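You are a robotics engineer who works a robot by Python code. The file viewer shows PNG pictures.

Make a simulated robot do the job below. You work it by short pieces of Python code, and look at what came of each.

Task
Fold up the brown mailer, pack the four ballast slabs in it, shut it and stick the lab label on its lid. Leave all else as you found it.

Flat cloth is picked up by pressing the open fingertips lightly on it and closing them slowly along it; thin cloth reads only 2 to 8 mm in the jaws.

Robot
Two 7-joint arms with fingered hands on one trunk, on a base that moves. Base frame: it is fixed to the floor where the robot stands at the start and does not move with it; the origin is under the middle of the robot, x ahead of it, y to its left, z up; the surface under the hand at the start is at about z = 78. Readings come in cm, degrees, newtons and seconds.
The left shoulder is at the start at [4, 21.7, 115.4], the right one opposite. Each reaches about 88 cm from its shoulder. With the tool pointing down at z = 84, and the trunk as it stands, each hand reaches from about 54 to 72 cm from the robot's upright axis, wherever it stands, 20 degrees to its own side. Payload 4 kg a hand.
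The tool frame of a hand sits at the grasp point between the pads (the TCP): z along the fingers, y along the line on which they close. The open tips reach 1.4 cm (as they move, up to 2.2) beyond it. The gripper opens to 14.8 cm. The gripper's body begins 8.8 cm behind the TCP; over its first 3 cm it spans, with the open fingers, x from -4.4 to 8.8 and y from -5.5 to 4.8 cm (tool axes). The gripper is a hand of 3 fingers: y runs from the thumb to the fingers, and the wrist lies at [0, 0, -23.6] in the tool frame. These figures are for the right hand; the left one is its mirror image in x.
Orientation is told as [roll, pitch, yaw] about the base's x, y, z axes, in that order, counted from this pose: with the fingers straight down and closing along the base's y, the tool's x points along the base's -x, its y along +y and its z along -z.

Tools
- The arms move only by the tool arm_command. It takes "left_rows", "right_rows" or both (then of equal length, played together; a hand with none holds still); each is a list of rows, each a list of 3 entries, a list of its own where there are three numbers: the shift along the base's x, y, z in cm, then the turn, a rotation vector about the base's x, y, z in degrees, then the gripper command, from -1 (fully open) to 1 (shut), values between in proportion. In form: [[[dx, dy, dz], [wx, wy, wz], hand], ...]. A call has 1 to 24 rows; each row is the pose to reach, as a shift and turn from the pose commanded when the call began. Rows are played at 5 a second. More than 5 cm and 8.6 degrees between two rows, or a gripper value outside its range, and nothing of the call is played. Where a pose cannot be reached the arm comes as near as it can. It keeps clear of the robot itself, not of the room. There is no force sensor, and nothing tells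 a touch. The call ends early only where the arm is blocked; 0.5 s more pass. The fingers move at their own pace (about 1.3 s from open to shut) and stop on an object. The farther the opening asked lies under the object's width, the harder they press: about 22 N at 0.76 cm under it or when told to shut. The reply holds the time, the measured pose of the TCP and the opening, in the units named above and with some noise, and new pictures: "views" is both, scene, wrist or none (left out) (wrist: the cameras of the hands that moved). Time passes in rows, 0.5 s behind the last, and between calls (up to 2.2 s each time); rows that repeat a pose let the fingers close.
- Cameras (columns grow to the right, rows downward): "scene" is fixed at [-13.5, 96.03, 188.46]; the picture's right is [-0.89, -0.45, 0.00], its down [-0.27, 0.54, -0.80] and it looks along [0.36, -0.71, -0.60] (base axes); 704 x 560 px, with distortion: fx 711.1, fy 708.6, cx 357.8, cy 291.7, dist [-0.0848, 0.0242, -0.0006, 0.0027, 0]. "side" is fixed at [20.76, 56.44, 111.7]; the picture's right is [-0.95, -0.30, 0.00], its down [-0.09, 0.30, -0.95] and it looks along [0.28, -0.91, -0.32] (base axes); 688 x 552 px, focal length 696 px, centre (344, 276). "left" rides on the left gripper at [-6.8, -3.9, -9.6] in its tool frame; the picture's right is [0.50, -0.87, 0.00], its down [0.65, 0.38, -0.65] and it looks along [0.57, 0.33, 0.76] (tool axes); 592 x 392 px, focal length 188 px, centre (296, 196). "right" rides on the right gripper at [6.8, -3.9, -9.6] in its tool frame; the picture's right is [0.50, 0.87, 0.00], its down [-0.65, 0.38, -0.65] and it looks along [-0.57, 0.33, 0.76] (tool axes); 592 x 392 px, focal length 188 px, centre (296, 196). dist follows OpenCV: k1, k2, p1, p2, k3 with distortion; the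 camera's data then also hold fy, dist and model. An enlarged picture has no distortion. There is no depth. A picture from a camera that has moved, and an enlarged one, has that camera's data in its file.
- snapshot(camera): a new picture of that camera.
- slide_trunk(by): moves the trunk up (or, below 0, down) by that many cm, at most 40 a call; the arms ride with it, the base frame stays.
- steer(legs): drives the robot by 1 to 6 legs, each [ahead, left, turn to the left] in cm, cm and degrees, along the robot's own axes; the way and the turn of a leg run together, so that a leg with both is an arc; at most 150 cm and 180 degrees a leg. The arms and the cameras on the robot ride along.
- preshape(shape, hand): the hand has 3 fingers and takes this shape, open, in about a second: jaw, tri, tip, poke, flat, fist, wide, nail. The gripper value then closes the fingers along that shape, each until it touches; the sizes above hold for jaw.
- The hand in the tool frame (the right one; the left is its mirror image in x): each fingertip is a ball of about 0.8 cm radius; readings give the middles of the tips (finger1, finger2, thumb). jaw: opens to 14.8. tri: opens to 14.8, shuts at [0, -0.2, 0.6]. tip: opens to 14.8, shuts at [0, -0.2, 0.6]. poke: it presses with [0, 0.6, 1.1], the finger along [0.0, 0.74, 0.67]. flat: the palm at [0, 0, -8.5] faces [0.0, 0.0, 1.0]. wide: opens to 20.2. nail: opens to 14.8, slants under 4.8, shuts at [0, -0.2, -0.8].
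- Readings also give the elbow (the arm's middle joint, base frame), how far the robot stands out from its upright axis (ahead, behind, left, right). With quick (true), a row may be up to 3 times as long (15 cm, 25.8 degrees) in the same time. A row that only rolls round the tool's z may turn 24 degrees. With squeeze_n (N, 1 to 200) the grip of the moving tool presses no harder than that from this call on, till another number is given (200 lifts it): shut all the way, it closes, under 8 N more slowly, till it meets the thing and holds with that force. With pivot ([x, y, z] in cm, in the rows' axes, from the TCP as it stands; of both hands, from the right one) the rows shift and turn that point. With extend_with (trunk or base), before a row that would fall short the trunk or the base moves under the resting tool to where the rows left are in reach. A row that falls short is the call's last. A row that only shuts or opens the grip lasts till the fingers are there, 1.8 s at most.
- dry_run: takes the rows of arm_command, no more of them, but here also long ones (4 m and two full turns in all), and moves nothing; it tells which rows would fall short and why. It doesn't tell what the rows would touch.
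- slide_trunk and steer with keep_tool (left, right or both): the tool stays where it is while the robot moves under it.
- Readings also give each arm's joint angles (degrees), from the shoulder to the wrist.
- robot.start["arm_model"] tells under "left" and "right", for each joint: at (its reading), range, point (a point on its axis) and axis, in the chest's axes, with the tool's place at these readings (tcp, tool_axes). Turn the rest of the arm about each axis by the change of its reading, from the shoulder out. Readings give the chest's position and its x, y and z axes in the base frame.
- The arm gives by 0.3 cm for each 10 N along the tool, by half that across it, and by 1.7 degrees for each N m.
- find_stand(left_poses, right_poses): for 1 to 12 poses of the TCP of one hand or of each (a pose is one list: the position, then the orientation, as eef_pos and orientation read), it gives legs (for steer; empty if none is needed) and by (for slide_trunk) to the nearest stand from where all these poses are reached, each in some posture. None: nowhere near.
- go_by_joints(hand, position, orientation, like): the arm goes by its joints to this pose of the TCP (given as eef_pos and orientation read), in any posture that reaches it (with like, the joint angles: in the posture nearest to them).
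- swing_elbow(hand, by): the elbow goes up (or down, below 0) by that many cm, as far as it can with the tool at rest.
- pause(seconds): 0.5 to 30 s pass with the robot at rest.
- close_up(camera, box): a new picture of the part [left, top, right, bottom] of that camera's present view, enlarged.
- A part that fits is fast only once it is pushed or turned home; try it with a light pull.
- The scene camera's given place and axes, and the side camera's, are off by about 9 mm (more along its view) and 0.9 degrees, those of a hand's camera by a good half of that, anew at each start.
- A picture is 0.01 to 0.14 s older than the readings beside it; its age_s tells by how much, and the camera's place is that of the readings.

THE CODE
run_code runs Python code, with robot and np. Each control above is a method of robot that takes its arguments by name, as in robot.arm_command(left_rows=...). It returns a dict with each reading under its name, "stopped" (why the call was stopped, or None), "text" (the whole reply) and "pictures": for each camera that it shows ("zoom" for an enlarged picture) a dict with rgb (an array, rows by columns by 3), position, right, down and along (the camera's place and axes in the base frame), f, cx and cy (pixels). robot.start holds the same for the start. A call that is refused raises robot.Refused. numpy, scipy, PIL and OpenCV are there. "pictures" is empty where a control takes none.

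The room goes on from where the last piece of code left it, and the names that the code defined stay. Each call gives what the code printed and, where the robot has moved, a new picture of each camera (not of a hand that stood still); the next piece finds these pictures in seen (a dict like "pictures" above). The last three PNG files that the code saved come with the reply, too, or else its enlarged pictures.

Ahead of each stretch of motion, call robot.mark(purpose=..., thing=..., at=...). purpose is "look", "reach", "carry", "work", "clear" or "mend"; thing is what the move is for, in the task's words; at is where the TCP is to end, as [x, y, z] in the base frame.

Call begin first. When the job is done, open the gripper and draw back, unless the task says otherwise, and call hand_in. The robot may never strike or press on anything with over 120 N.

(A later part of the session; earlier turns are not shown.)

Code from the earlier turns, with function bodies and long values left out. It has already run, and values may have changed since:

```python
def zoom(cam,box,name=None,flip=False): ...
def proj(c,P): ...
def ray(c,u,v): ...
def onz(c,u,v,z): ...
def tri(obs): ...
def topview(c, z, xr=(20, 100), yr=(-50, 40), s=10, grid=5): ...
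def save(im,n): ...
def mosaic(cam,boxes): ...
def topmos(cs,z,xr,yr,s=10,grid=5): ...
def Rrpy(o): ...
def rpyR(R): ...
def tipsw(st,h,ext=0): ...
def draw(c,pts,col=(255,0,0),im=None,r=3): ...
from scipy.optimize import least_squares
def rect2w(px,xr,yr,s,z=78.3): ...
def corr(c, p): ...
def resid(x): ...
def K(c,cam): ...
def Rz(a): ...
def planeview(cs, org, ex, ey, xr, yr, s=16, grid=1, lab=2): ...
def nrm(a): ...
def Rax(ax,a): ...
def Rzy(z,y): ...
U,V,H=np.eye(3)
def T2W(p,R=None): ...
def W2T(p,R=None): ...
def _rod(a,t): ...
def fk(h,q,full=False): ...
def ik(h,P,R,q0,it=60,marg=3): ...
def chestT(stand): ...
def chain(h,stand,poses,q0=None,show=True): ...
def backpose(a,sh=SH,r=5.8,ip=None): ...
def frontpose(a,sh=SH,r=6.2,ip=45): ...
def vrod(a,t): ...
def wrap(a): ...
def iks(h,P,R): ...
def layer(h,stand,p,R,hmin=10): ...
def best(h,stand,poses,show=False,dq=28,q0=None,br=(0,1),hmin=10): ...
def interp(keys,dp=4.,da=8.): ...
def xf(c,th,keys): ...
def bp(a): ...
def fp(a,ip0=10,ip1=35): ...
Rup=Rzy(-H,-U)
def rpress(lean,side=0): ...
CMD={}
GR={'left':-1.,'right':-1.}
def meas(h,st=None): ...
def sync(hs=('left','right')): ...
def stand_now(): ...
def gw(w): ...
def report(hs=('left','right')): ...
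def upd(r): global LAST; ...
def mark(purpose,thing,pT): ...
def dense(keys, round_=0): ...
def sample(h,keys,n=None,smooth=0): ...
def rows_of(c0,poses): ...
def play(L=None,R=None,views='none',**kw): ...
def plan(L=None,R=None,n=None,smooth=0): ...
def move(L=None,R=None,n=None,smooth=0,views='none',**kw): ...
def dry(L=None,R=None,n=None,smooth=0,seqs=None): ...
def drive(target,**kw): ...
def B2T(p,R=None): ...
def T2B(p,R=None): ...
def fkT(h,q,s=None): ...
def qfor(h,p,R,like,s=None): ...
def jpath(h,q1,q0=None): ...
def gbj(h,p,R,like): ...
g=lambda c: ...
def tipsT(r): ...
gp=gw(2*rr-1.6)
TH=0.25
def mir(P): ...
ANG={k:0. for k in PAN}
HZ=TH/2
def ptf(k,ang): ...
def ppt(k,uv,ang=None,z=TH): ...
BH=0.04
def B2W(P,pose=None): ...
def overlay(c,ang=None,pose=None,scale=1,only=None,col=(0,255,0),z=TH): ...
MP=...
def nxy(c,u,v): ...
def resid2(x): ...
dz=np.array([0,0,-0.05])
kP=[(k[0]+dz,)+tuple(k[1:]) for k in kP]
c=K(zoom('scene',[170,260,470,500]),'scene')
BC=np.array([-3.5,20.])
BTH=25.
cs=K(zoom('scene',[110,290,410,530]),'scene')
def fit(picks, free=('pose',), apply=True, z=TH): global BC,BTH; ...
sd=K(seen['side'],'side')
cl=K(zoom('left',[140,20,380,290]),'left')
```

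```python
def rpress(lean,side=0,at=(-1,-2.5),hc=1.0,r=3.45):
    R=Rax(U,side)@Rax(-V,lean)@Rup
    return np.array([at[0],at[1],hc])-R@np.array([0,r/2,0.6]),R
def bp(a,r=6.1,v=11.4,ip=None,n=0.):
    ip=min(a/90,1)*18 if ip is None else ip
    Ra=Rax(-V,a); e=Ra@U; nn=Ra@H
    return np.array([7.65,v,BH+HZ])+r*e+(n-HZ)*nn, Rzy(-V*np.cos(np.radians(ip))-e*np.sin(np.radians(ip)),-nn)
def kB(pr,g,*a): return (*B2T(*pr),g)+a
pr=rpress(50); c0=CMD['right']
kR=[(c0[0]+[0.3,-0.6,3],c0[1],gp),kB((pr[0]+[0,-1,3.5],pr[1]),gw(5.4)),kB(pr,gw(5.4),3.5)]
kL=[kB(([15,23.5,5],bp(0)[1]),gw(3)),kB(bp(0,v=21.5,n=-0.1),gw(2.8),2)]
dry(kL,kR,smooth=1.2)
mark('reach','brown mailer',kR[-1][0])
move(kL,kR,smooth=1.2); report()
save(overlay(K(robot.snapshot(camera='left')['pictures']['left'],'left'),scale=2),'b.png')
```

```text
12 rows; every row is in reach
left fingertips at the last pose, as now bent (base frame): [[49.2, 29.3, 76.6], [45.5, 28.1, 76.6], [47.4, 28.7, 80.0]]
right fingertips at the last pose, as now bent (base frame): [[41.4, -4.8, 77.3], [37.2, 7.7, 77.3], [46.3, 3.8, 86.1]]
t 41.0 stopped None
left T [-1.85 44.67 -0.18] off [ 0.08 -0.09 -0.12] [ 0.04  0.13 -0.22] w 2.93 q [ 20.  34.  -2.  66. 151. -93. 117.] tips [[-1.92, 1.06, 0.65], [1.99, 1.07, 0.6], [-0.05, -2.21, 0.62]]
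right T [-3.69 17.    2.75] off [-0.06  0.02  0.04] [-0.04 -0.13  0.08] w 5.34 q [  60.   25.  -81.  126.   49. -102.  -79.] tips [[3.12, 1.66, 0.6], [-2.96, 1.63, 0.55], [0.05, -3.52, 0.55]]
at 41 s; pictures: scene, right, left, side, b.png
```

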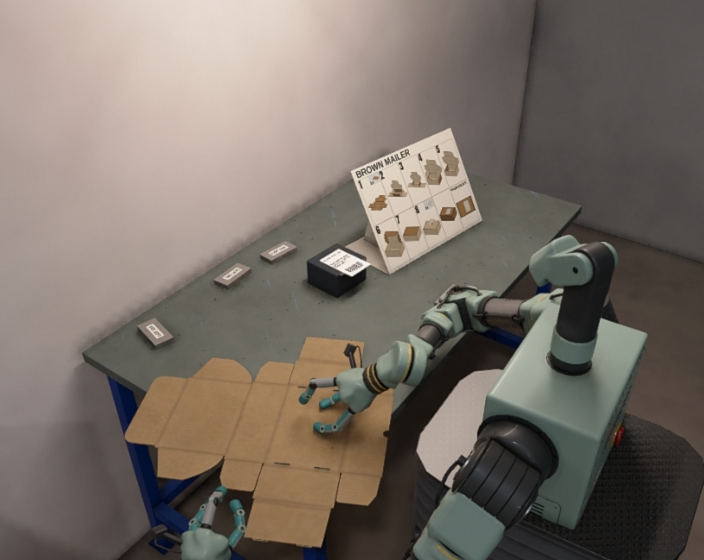

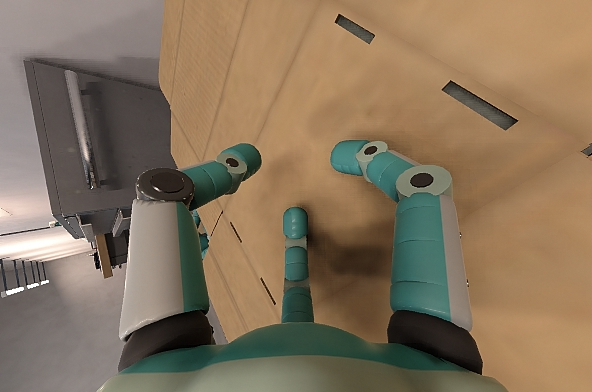

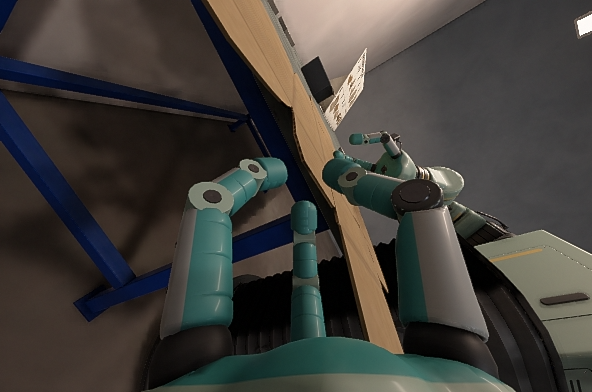

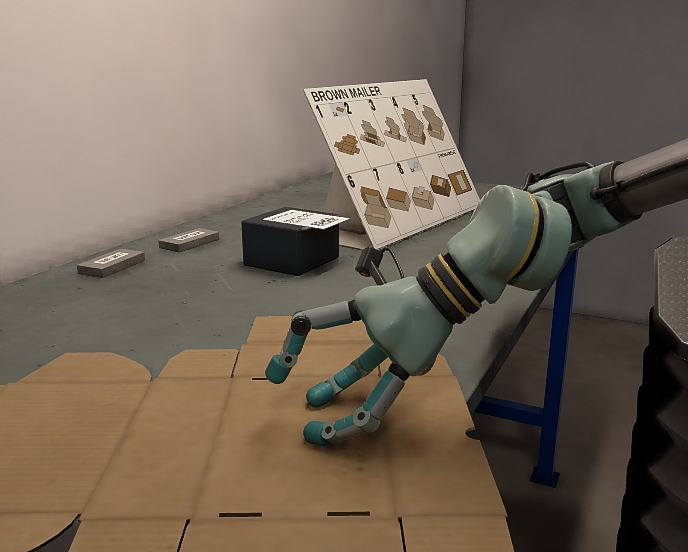

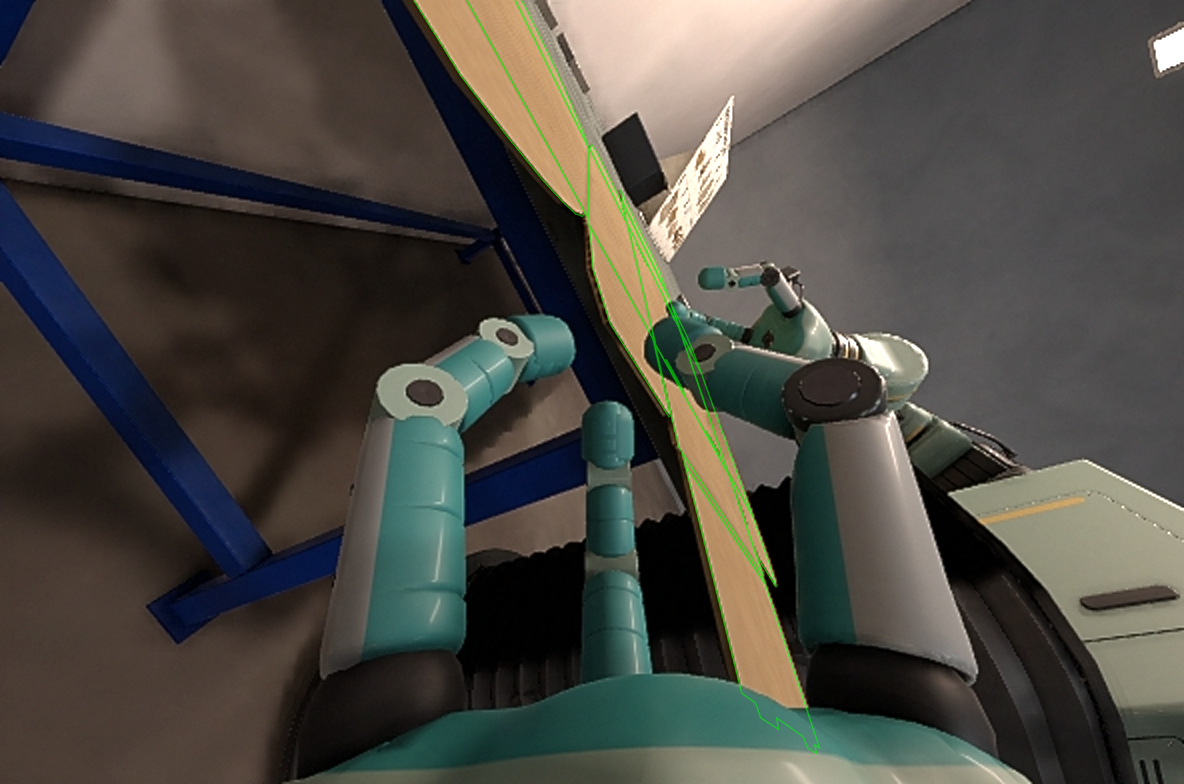

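```python
pr=rpress(50,hc=0.75)
kL=[kB(bp(0,v=13,n=-0.1),gw(2.6),1.5),kB(bp(0,n=-0.05),gw(2.2),2)]+[kB(bp(a,n=0.1),gw(2.2)) for a in range(6,61,6)]
dry(kL+[kB(bp(a,n=0.1),gw(2.2)) for a in range(66,127,6)])
mark('work','brown mailer',kL[-1][0])
l,_=plan(kL); r=sample('right',[kB(pr,gw(5.4))],2)
play(l,r); report()
ANG['B']=60
def look(cam,box=None,name='a.png',scale=1.5,**kw):
    c=K(zoom(cam,box) if box else robot.snapshot(camera=cam)['pictures'][cam],cam)
    if name: save(overlay(c,scale=scale,**kw),name)
    return c
sd=look('side')
```

```text
22 rows; every row is in reach
left fingertips at the last pose, as now bent (base frame): [[41.4, 15.5, 84.9], [43.1, 17.3, 81.9], [39.7, 15.6, 81.5]]
t 44.3 stopped None
left T [-0.1  34.52  5.39] off [-0.05  0.13 -0.05] [-0.12  0.09  0.04] w 2.16 q [ 25.  26.  -0.  86. 128. -95.  84.] tips [[-1.48, 0.73, 0.51], [1.6, 0.87, 0.65], [0.02, -1.93, 0.58]]
right T [-3.62 17.05  2.94] off [0.01 0.08 0.48] [ 0.27 -0.31  0.38] w 5.36 q [  60.   26.  -81.  127.   49. -101.  -79.] tips [[3.0, 1.78, 0.62], [-3.02, 1.79, 0.52], [0.05, -3.52, 0.55]]
at 44 s; pictures: scene, left, side, a.png
```

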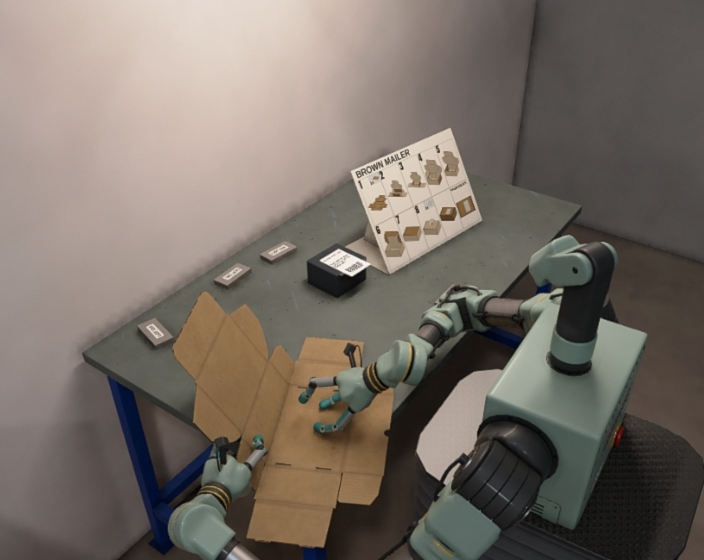

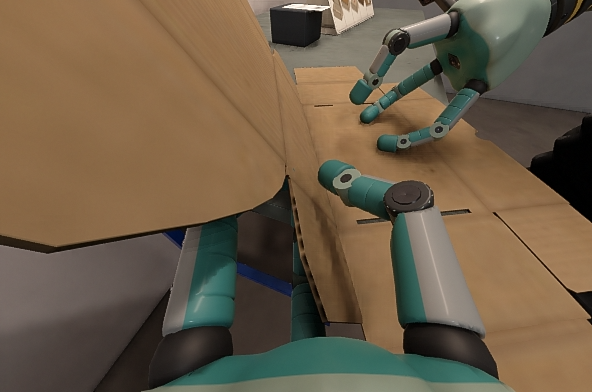

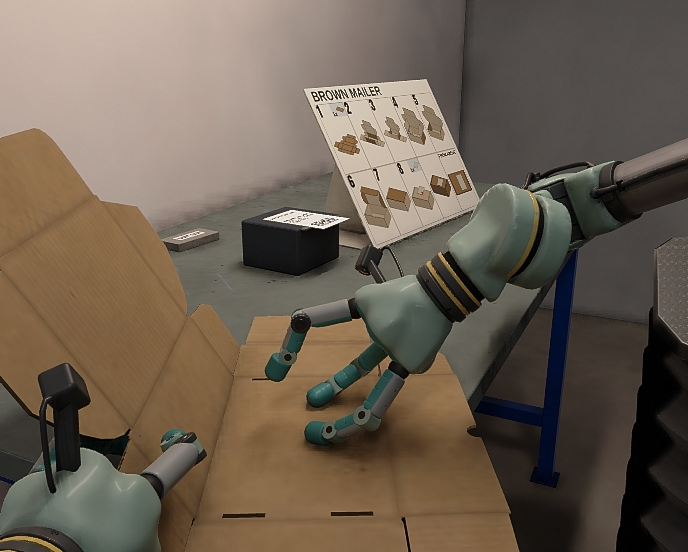

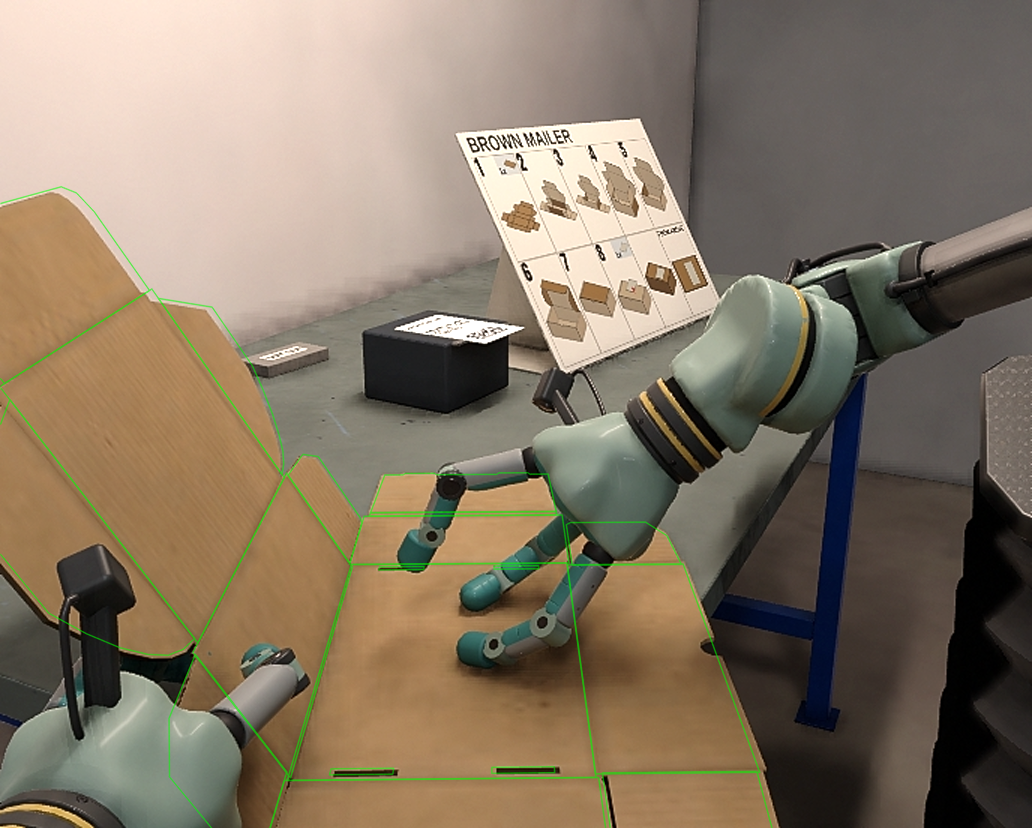

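```python
kL=[kB(bp(a,n=0.1),gw(2.2)) for a in list(range(66,118,6))+[118]]
move(kL); report()
sd1=look('side',name=None); ANG['B']=118; save(overlay(sd1,scale=1.2),'a.png')
kL=[kB(bp(a,n=0.1),gw(w)) for a,w in((111,2.6),(104,3.2),(97,3.8),(90,4.4),(86,4.8))]
move(kL); report()
ANG['B']=90; sd2=look('side',name='b.png')
```

```text
t 46.7 stopped None
left T [-5.28 31.77  5.65] off [0.04 0.07 0.09] [-0.17 -0.13  0.1 ] w 2.1 q [ 12.  15.  11. 116. 104. -95.  46.] tips [[-1.68, 0.89, 0.64], [1.63, 1.02, 0.64], [0.02, -1.93, 0.58]]
right T [-3.76 16.99  2.97] off [-0.13  0.01  0.51] [ 0.09 -0.18  0.28] w 5.39 q [  60.   26.  -81.  126.   49. -101.  -79.] tips [[3.0, 1.78, 0.62], [-3.02, 1.79, 0.52], [0.05, -3.52, 0.55]]
t 49.3 stopped None
left T [-2.31 33.13  6.11] off [ 0.07 -0.06 -0.14] [-0.04  0.13  0.21] w 4.6 q [ 21.  24.   4. 102. 116. -96.  73.] tips [[-2.72, 1.6, 0.63], [2.83, 1.54, 0.61], [0.06, -3.2, 0.61]]
right T [-3.77 16.97  2.97] off [-0.15 -0.01  0.51] [ 0.05 -0.31 -0.02] w 5.38 q [  60.   26.  -81.  126.   49. -102.  -79.] tips [[3.08, 1.72, 0.65], [-3.13, 1.7, 0.56], [0.05, -3.52, 0.55]]
at 49 s; pictures: scene, left, side, a.png, b.png
```

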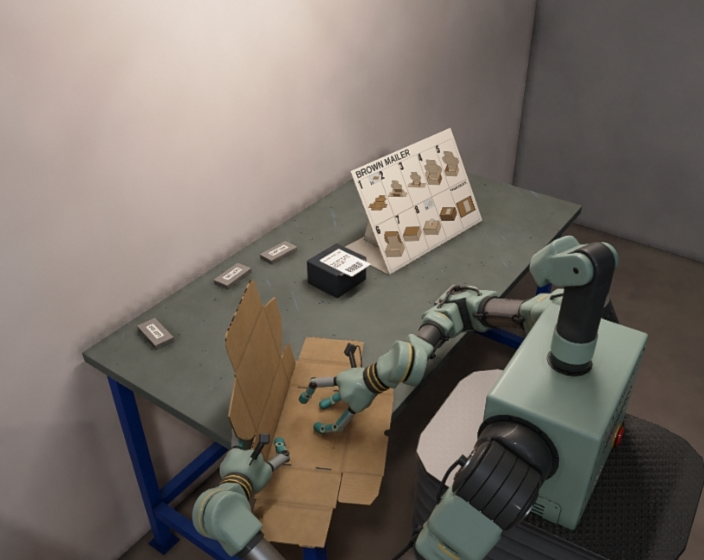

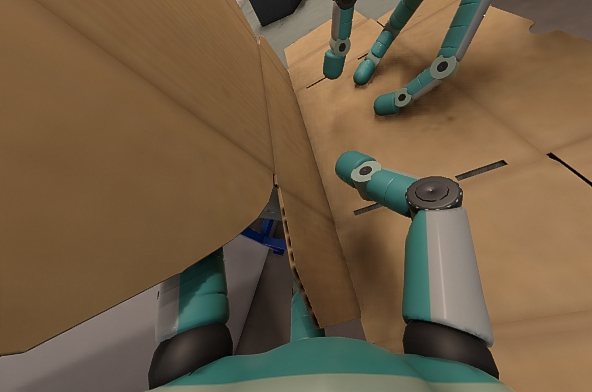

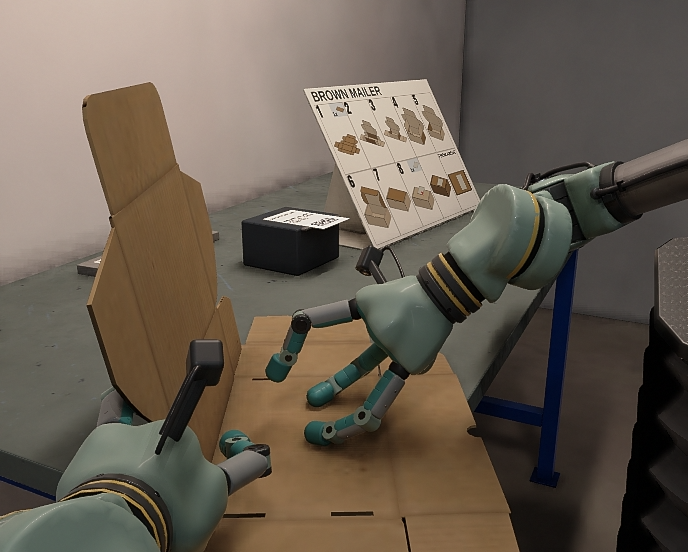

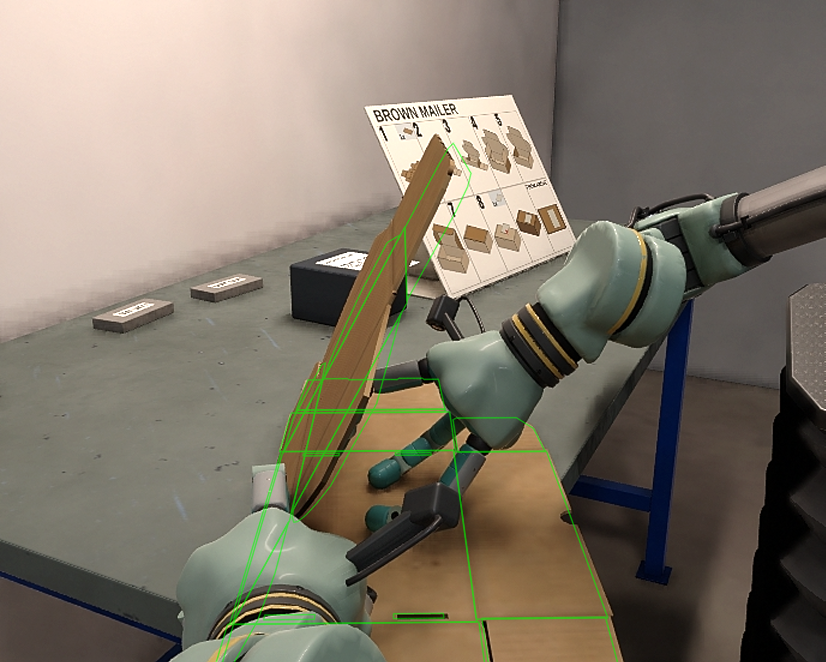

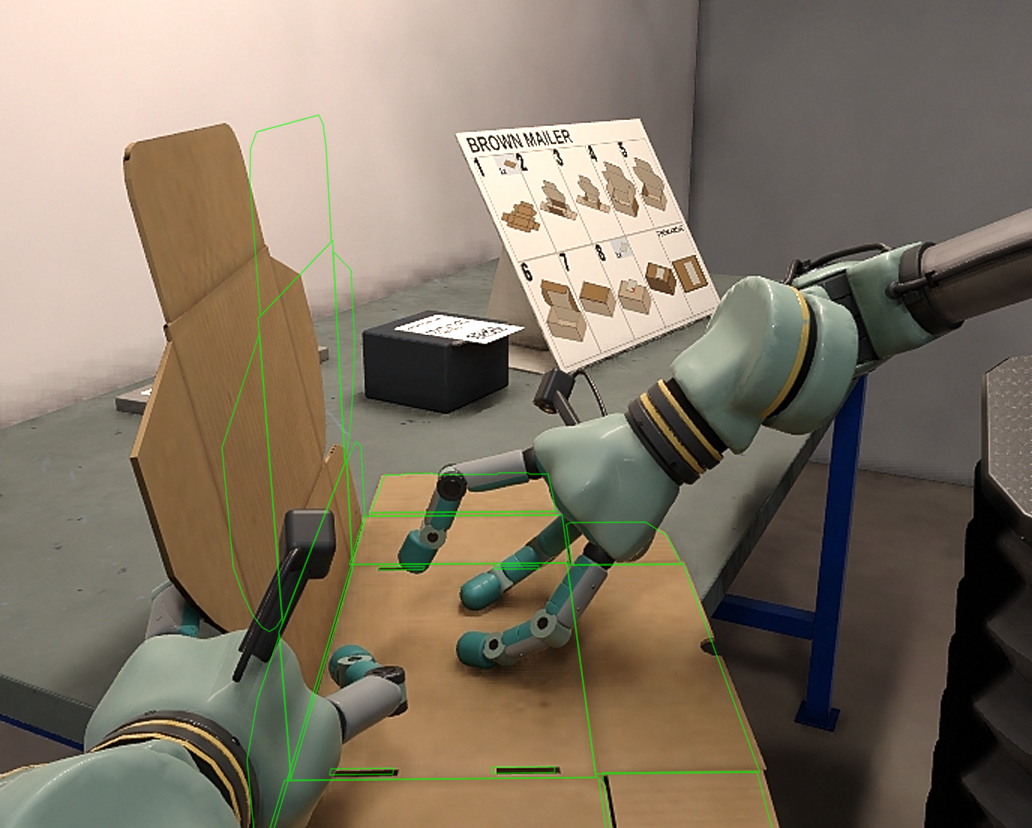

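```python
fit([(sd2,1.5,'base',MP[k],px) for k,px in(('sBL',(366,773)),('sFL',(528,770)),('fL',(765,770)),('fR',(686,563)))],('pose',))
fit([(sd2,1.5,'lid',(30.9,10.67),(170,325)),(sd2,1.5,'lid',(30.9,-10.67),(267,246)),(sd2,1.5,'wL',(27.63,18.06),(137,457)),(sd2,1.5,'eBR',(15.45,-16.23),(335,445)),(sd2,1.5,'B',(15.92,-11.53),(325,462))],('B','lid'))
zoom('left',[150,130,370,330],'a.png'); zoom('scene',[205,380,325,500],'b.png'); look('right',None,'c.png')
```

```text
pose [-4.64 19.26 27.16] {} res [0.08 0.02 0.08 0.06]
pose [-4.64 19.26 27.16] {'B': np.float64(78.1), 'lid': np.float64(2.6)} res [0.1  0.17 0.12 0.13 0.1 ]
at 49 s; pictures: a.png, b.png, c.png
```

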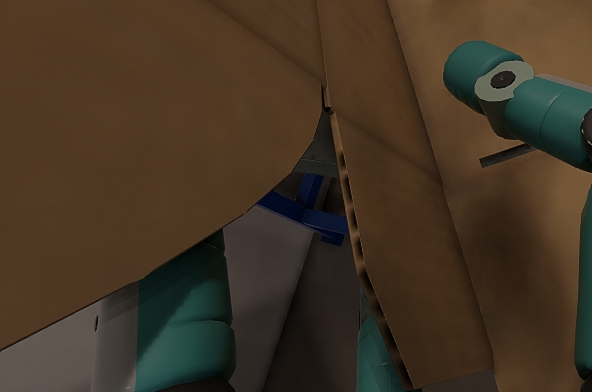

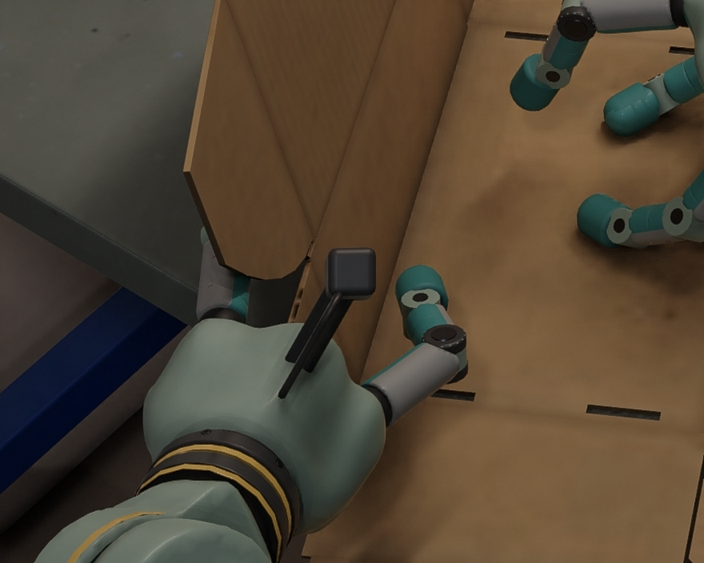

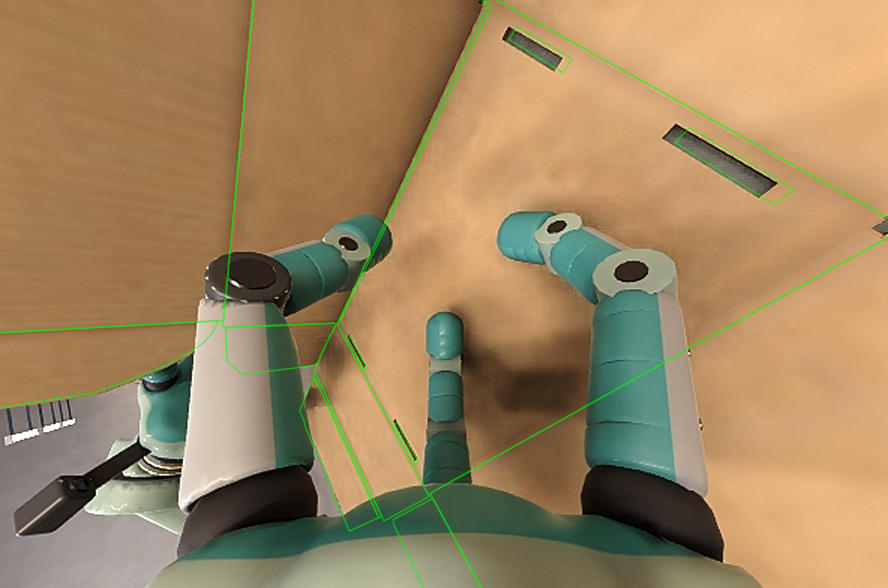

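```python
mark('work','brown mailer',B2T(bp(58)[0]))
move([kB(bp(a,n=0.1,ip=16),gw(4.8)) for a in(79,72,65,58)]); report(['left'])
ANG['B']=60; ANG['lid']=0; sd2=look('side',name='b.png')
```

```text
t 50.8 stopped None
left T [-0.07 34.36  5.29] off [ 0.07 -0.03 -0.03] [0.11 0.   0.04] w 4.7 q [ 28.  27.  -3.  85. 128. -97.  88.] tips [[-2.73, 1.51, 0.58], [2.83, 1.54, 0.61], [0.06, -3.2, 0.61]]
at 51 s; pictures: scene, left, side, b.png
```

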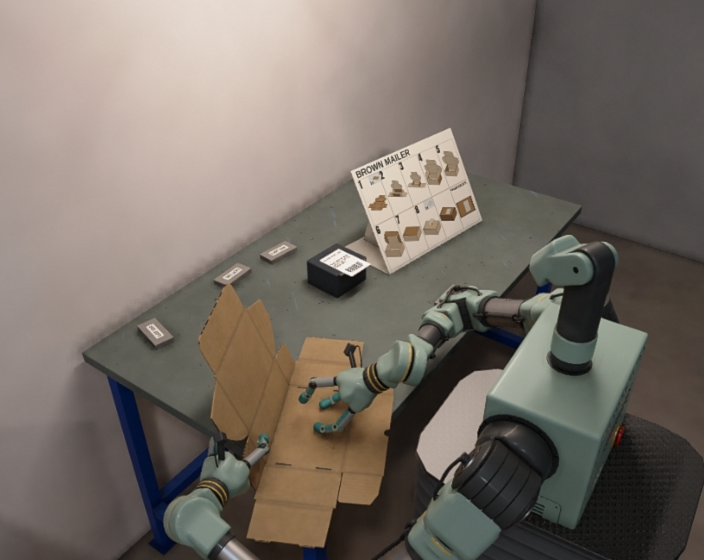

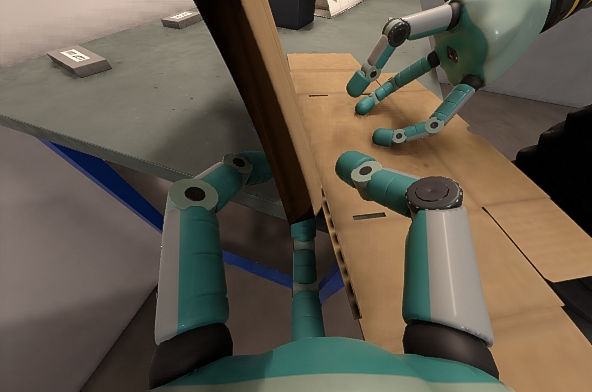

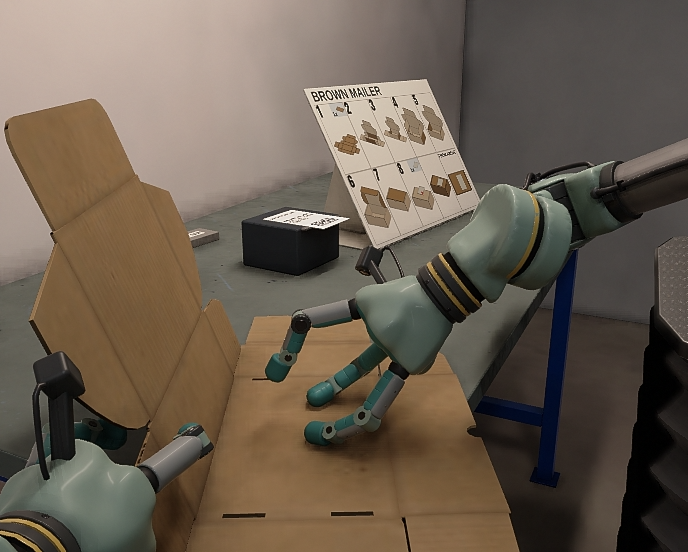

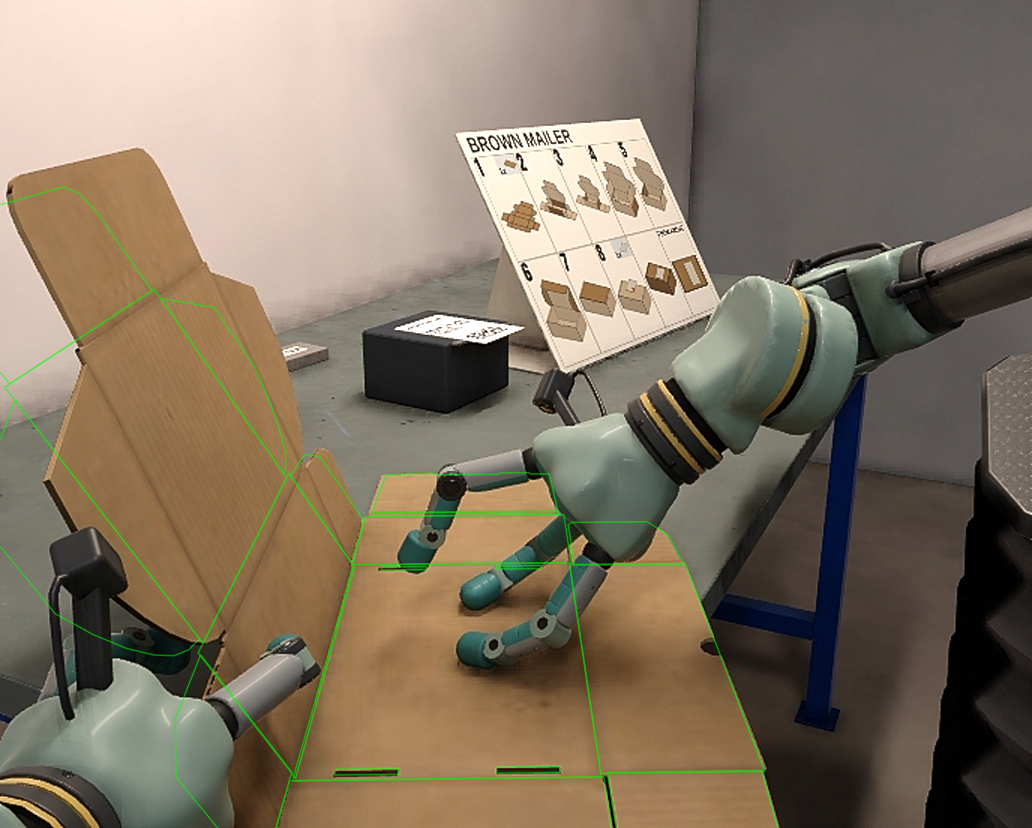

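```python
fit([(sd2,1.5,'lid',(30.9,10.67),(81,346)),(sd2,1.5,'lid',(30.9,-10.67),(205,261)),(sd2,1.5,'wL',(27.63,18.06),(49,481)),(sd2,1.5,'eBR',(15.45,-16.23),(319,449)),(sd2,1.5,'B',(15.92,-11.53),(305,467)),(sd2,1.5,'B',(15.92,11.53),(224,640))],('B','lid'))
fit([(sd1,1.2,'lid',(30.9,10.67),(389,228)),(sd1,1.2,'wL',(27.63,18.06),(390,304)),(sd1,1.2,'eBR',(15.45,-16.23),(324,364))],('B','lid'),apply=False)
look('left',[200,100,420,340],'a.png')
```

```text
pose [-4.64 19.26 27.16] {'B': np.float64(69.0), 'lid': np.float64(1.0)} res [0.23 0.25 0.09 0.09 0.1  0.17]
pose [-4.64 19.26 27.16] {'B': np.float64(114.5), 'lid': np.float64(-3.2)} res [3.32 4.57 0.33]
at 51 s; pictures: a.png
```

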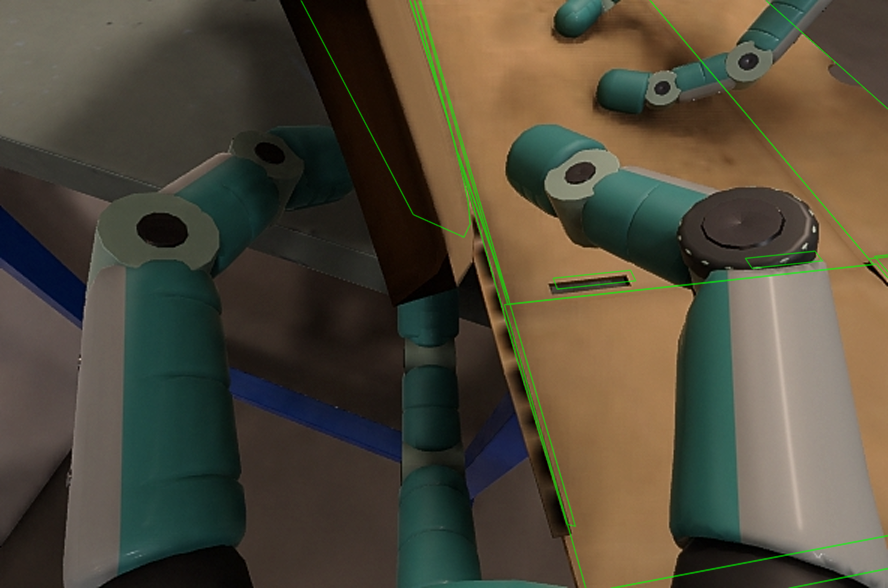

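```python
pr=rpress(50,at=(-5.2,-2.5),hc=0.88,r=1.55)
c0=CMD['right']
kR=[(c0[0]+[0,0,0.9],c0[1],gw(4.5)),kB((pr[0]+[0,0,0.9],pr[1]),gw(1.5),2),kB(pr,gw(1.5),6)]
kL=[kB(bp(64,r=6.5,n=0.1),gw(2.6)),kB(bp(70,r=6.9,n=0.1),gw(1.8))]
kL2=[kB(bp(a,r=6.9,n=0.1),gw(1.8)) for a in list(range(76,140,6))+[140]]
dry(kL+kL2,kR)
mark('work','brown mailer',kL2[-1][0])
move(kL,kR,n=5); report()
```

```text
12 rows; every row is in reach
left fingertips at the last pose, as now bent (base frame): [[38.9, 14.4, 85.1], [42.2, 17.3, 81.8], [37.6, 14.9, 79.9]]
right fingertips at the last pose, as now bent (base frame): [[36.7, -2.7, 78.0], [34.8, 3.2, 78.0], [39.0, 1.4, 82.1]]
t 52.4 stopped None
left T [-0.81 33.82  6.41] off [ 0.1  -0.17 -0.23] [0.12 0.24 0.12] w 1.83 q [ 24.  26.   1.  93. 123. -94.  80.] tips [[-1.31, 0.74, 0.46], [1.3, 0.71, 0.49], [-0.01, -1.63, 0.48]]
right T [-8.07 14.76  1.8 ] off [ 0.02  0.08 -0.06] [-0.13  0.04 -0.14] w 1.47 q [  56.   28.  -83.  135.   48. -109.  -74.] tips [[0.49, 0.38, 0.1], [-0.55, 0.18, 0.16], [-0.02, -0.9, 0.23]]
at 52 s; pictures: scene, right, left, side
```

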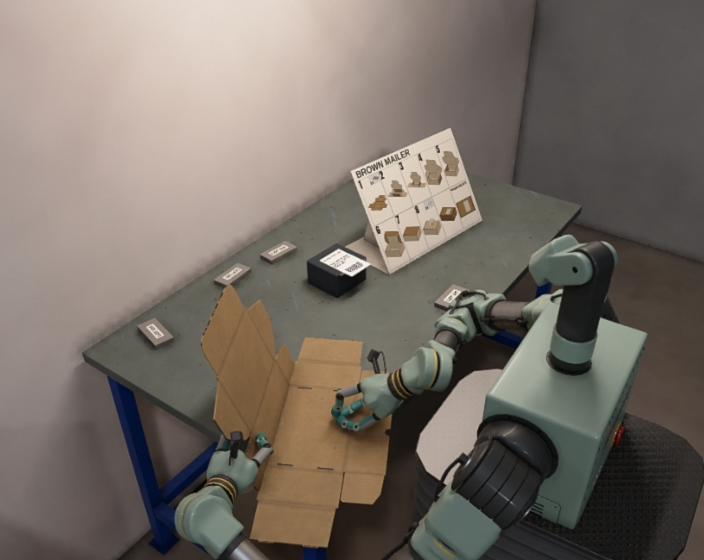

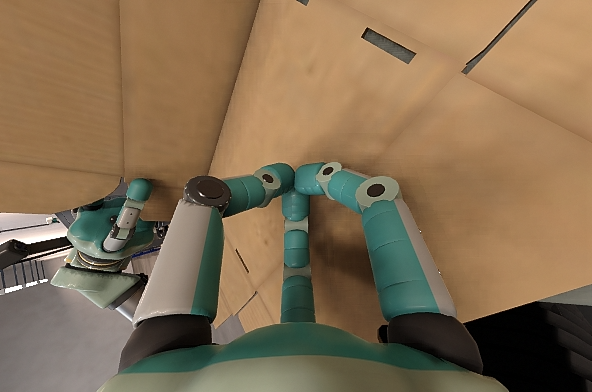

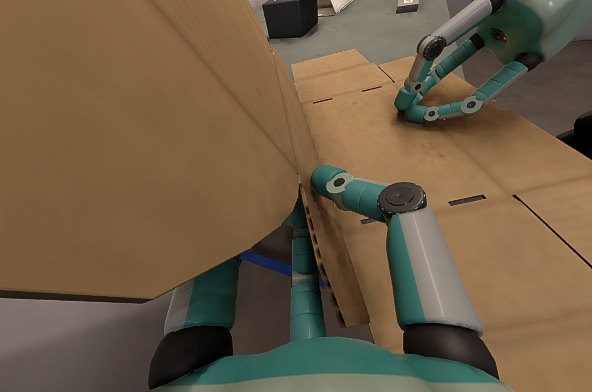

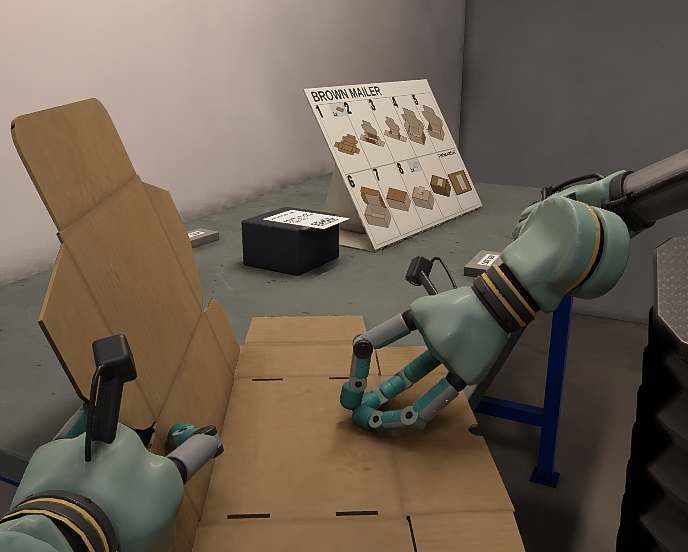

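```python
upd(robot.pause(seconds=0.5)); report()
sd2=look('side',[180,300,520,552],'a.png',scale=1.4)
```

```text
t 52.9 stopped None
left T [-0.83 33.84  6.42] off [ 0.08 -0.15 -0.22] [0.12 0.24 0.12] w 1.85 q [ 24.  26.   1.  93. 123. -94.  80.] tips [[-1.42, 0.87, 0.54], [1.54, 0.84, 0.63], [0.09, -1.72, 0.67]]
right T [-8.07 14.73  2.05] off [0.01 0.05 0.19] [-0.04 -0.13 -0.14] w 1.35 q [  56.   28.  -83.  136.   48. -109.  -74.] tips [[1.05, 0.51, 0.47], [-1.12, 0.5, 0.53], [-0.05, -1.5, 0.59]]
at 53 s; pictures: scene, side, a.png
```

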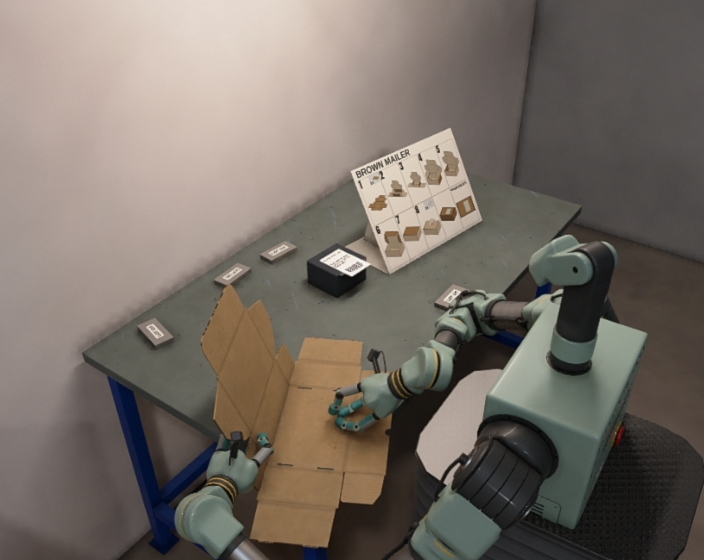

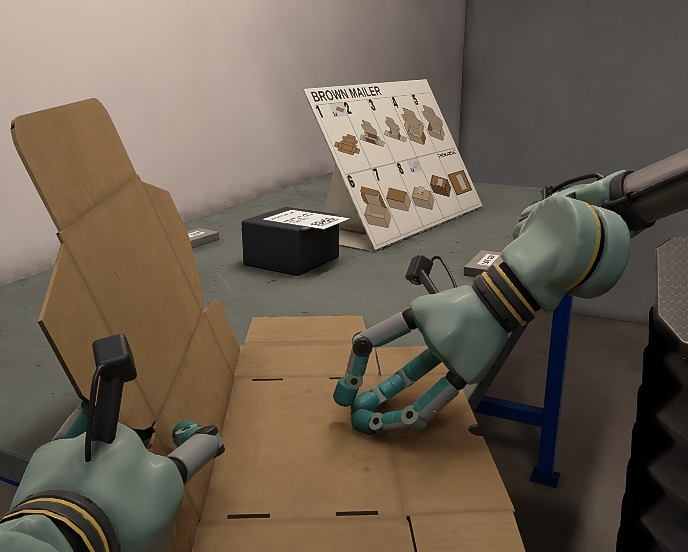

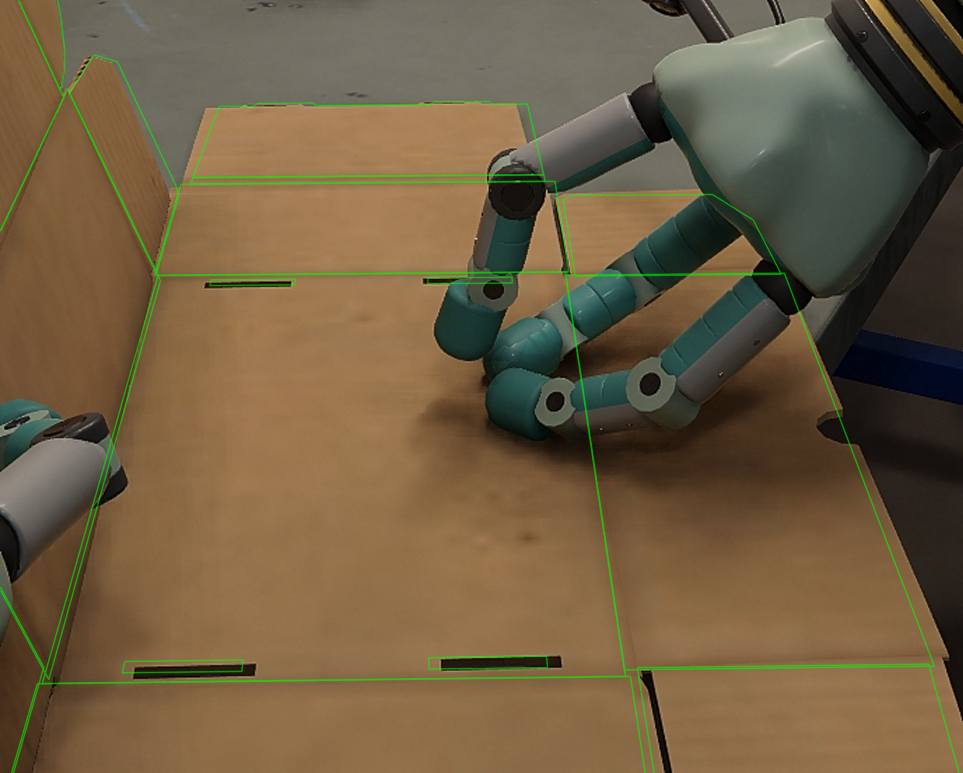

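```python
fit([(sd2,1.4,'base',MP[k],px) for k,px in(('sBL',(194,670)),('sFL',(501,662)),('sBR',(248,285)),('fL',(949,657)),('riB',(205,108)))],('pose',))
c0=CMD['right']
kL2=[kB(bp(a,r=6.9,n=0.1),gw(1.8)) for a in list(range(72,140,6))+[140]]
l,_=plan([kB(bp(70,r=6.9,n=0.1),gw(1.8))]+kL2); r=sample('right',[(c0[0]+[0,0,-0.22],c0[1],GR['right'])],1)
play(l,r); report()
ANG['B']=138; ANG['lid']=0; sd1=look('side',name='a.png',scale=1.5); look('scene',[200,340,440,560],'b.png',1.3)
```

```text
pose [-4.76 19.29 28.57] {} res [0.08 0.03 0.02 0.11 0.03]
t 55.7 stopped None
left T [-8.01 30.49  4.69] off [0.12 0.05 0.07] [-0.18 -0.2   0.46] w 1.87 q [  3.   6.  16. 124.  97. -91.  20.] tips [[-1.52, 1.08, 0.49], [1.49, 1.06, 0.63], [0.09, -1.72, 0.67]]
right T [-7.95 14.79  2.19] off [0.14 0.11 0.55] [ 0.09 -0.4  -0.04] w 1.41 q [  56.   29.  -83.  136.   48. -109.  -74.] tips [[1.33, 0.81, 0.65], [-1.26, 0.82, 0.62], [0.06, -1.59, 0.6]]
at 56 s; pictures: scene, left, side, a.png, b.png
```

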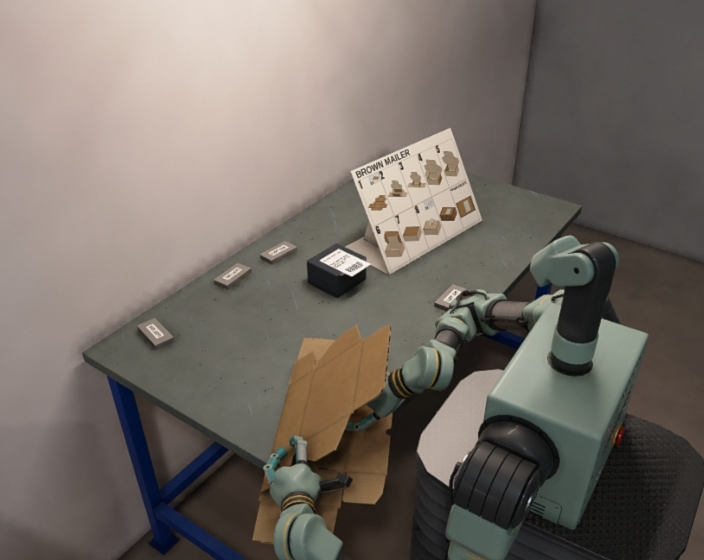

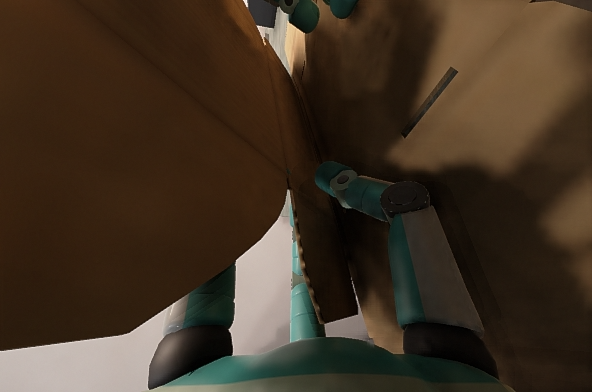

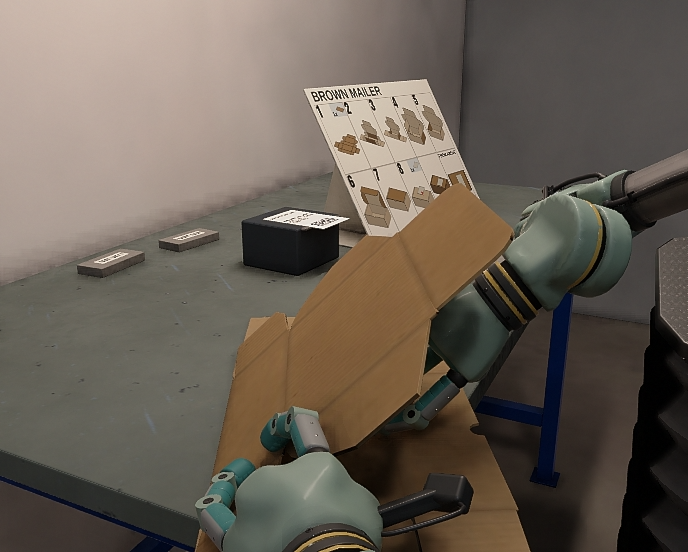

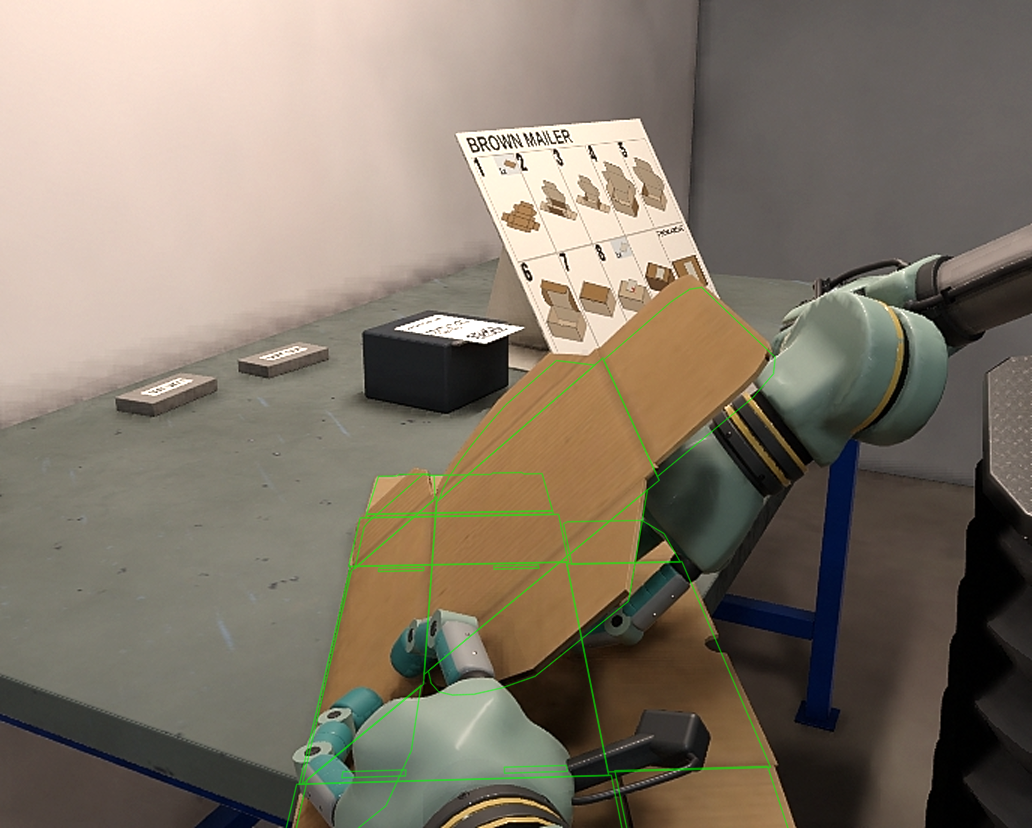

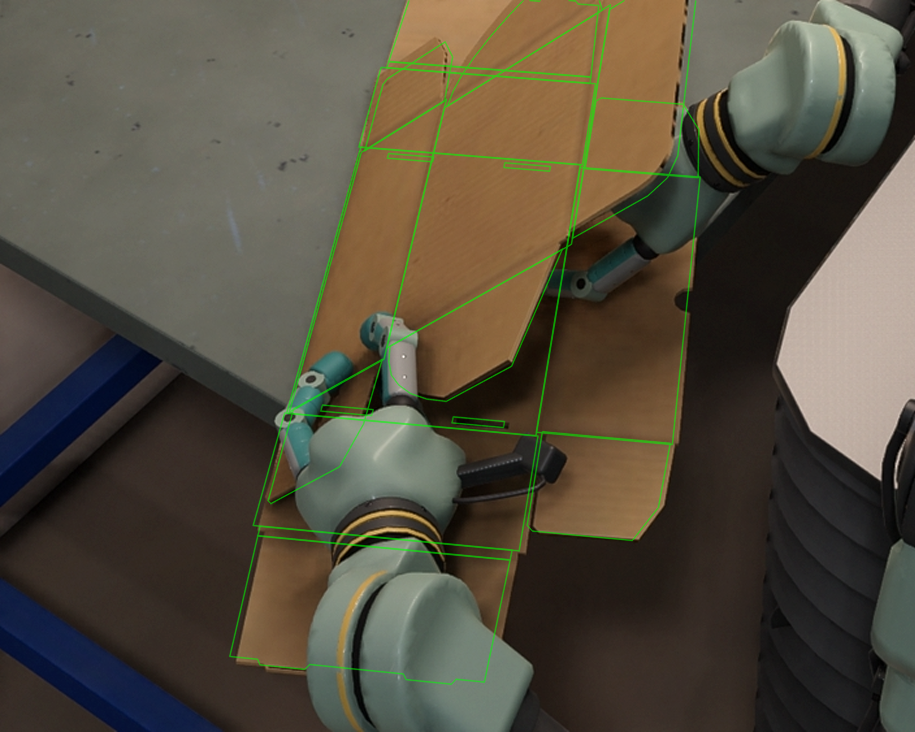

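```python
kL=[kB(bp(143.5,r=6.9,n=0.1),gw(1.8),8)]+[kB(bp(a,r=6.9,n=0.1,ip=ip),gw(w)) for a,ip,w in((135,18,1.8),(125,17,1.8),(115,15,2.2),(105,12,3),(95,10,3.8),(87,8,4.4),(80,7,4.4))]
l=sample('left',kL[:1],2); 
c0=(CMD['left'],GR['left']); CMD['left']=l[-1][:2]; l2=sample('left',kL[1:]); CMD['left']=c0[0]
play(l+l2); report()
ANG['B']=88; sd2=look('side',name='b.png')
```

```text
t 58.7 stopped None
left T [-2.45 33.46  6.66] off [-0.03 -0.08 -0.3 ] [ 0.07  0.51 -0.15] w 4.4 q [ 18.  22.   7.  99. 121. -90.  68.] tips [[-2.65, 1.52, 0.63], [2.57, 1.5, 0.61], [0.02, -2.97, 0.59]]
right T [-7.93 14.75  2.21] off [0.16 0.07 0.57] [ 0.   -0.45 -0.14] w 1.52 q [  56.   29.  -83.  136.   48. -109.  -73.] tips [[1.33, 0.81, 0.65], [-1.39, 0.82, 0.55], [0.06, -1.59, 0.6]]
at 59 s; pictures: scene, left, side, b.png
```

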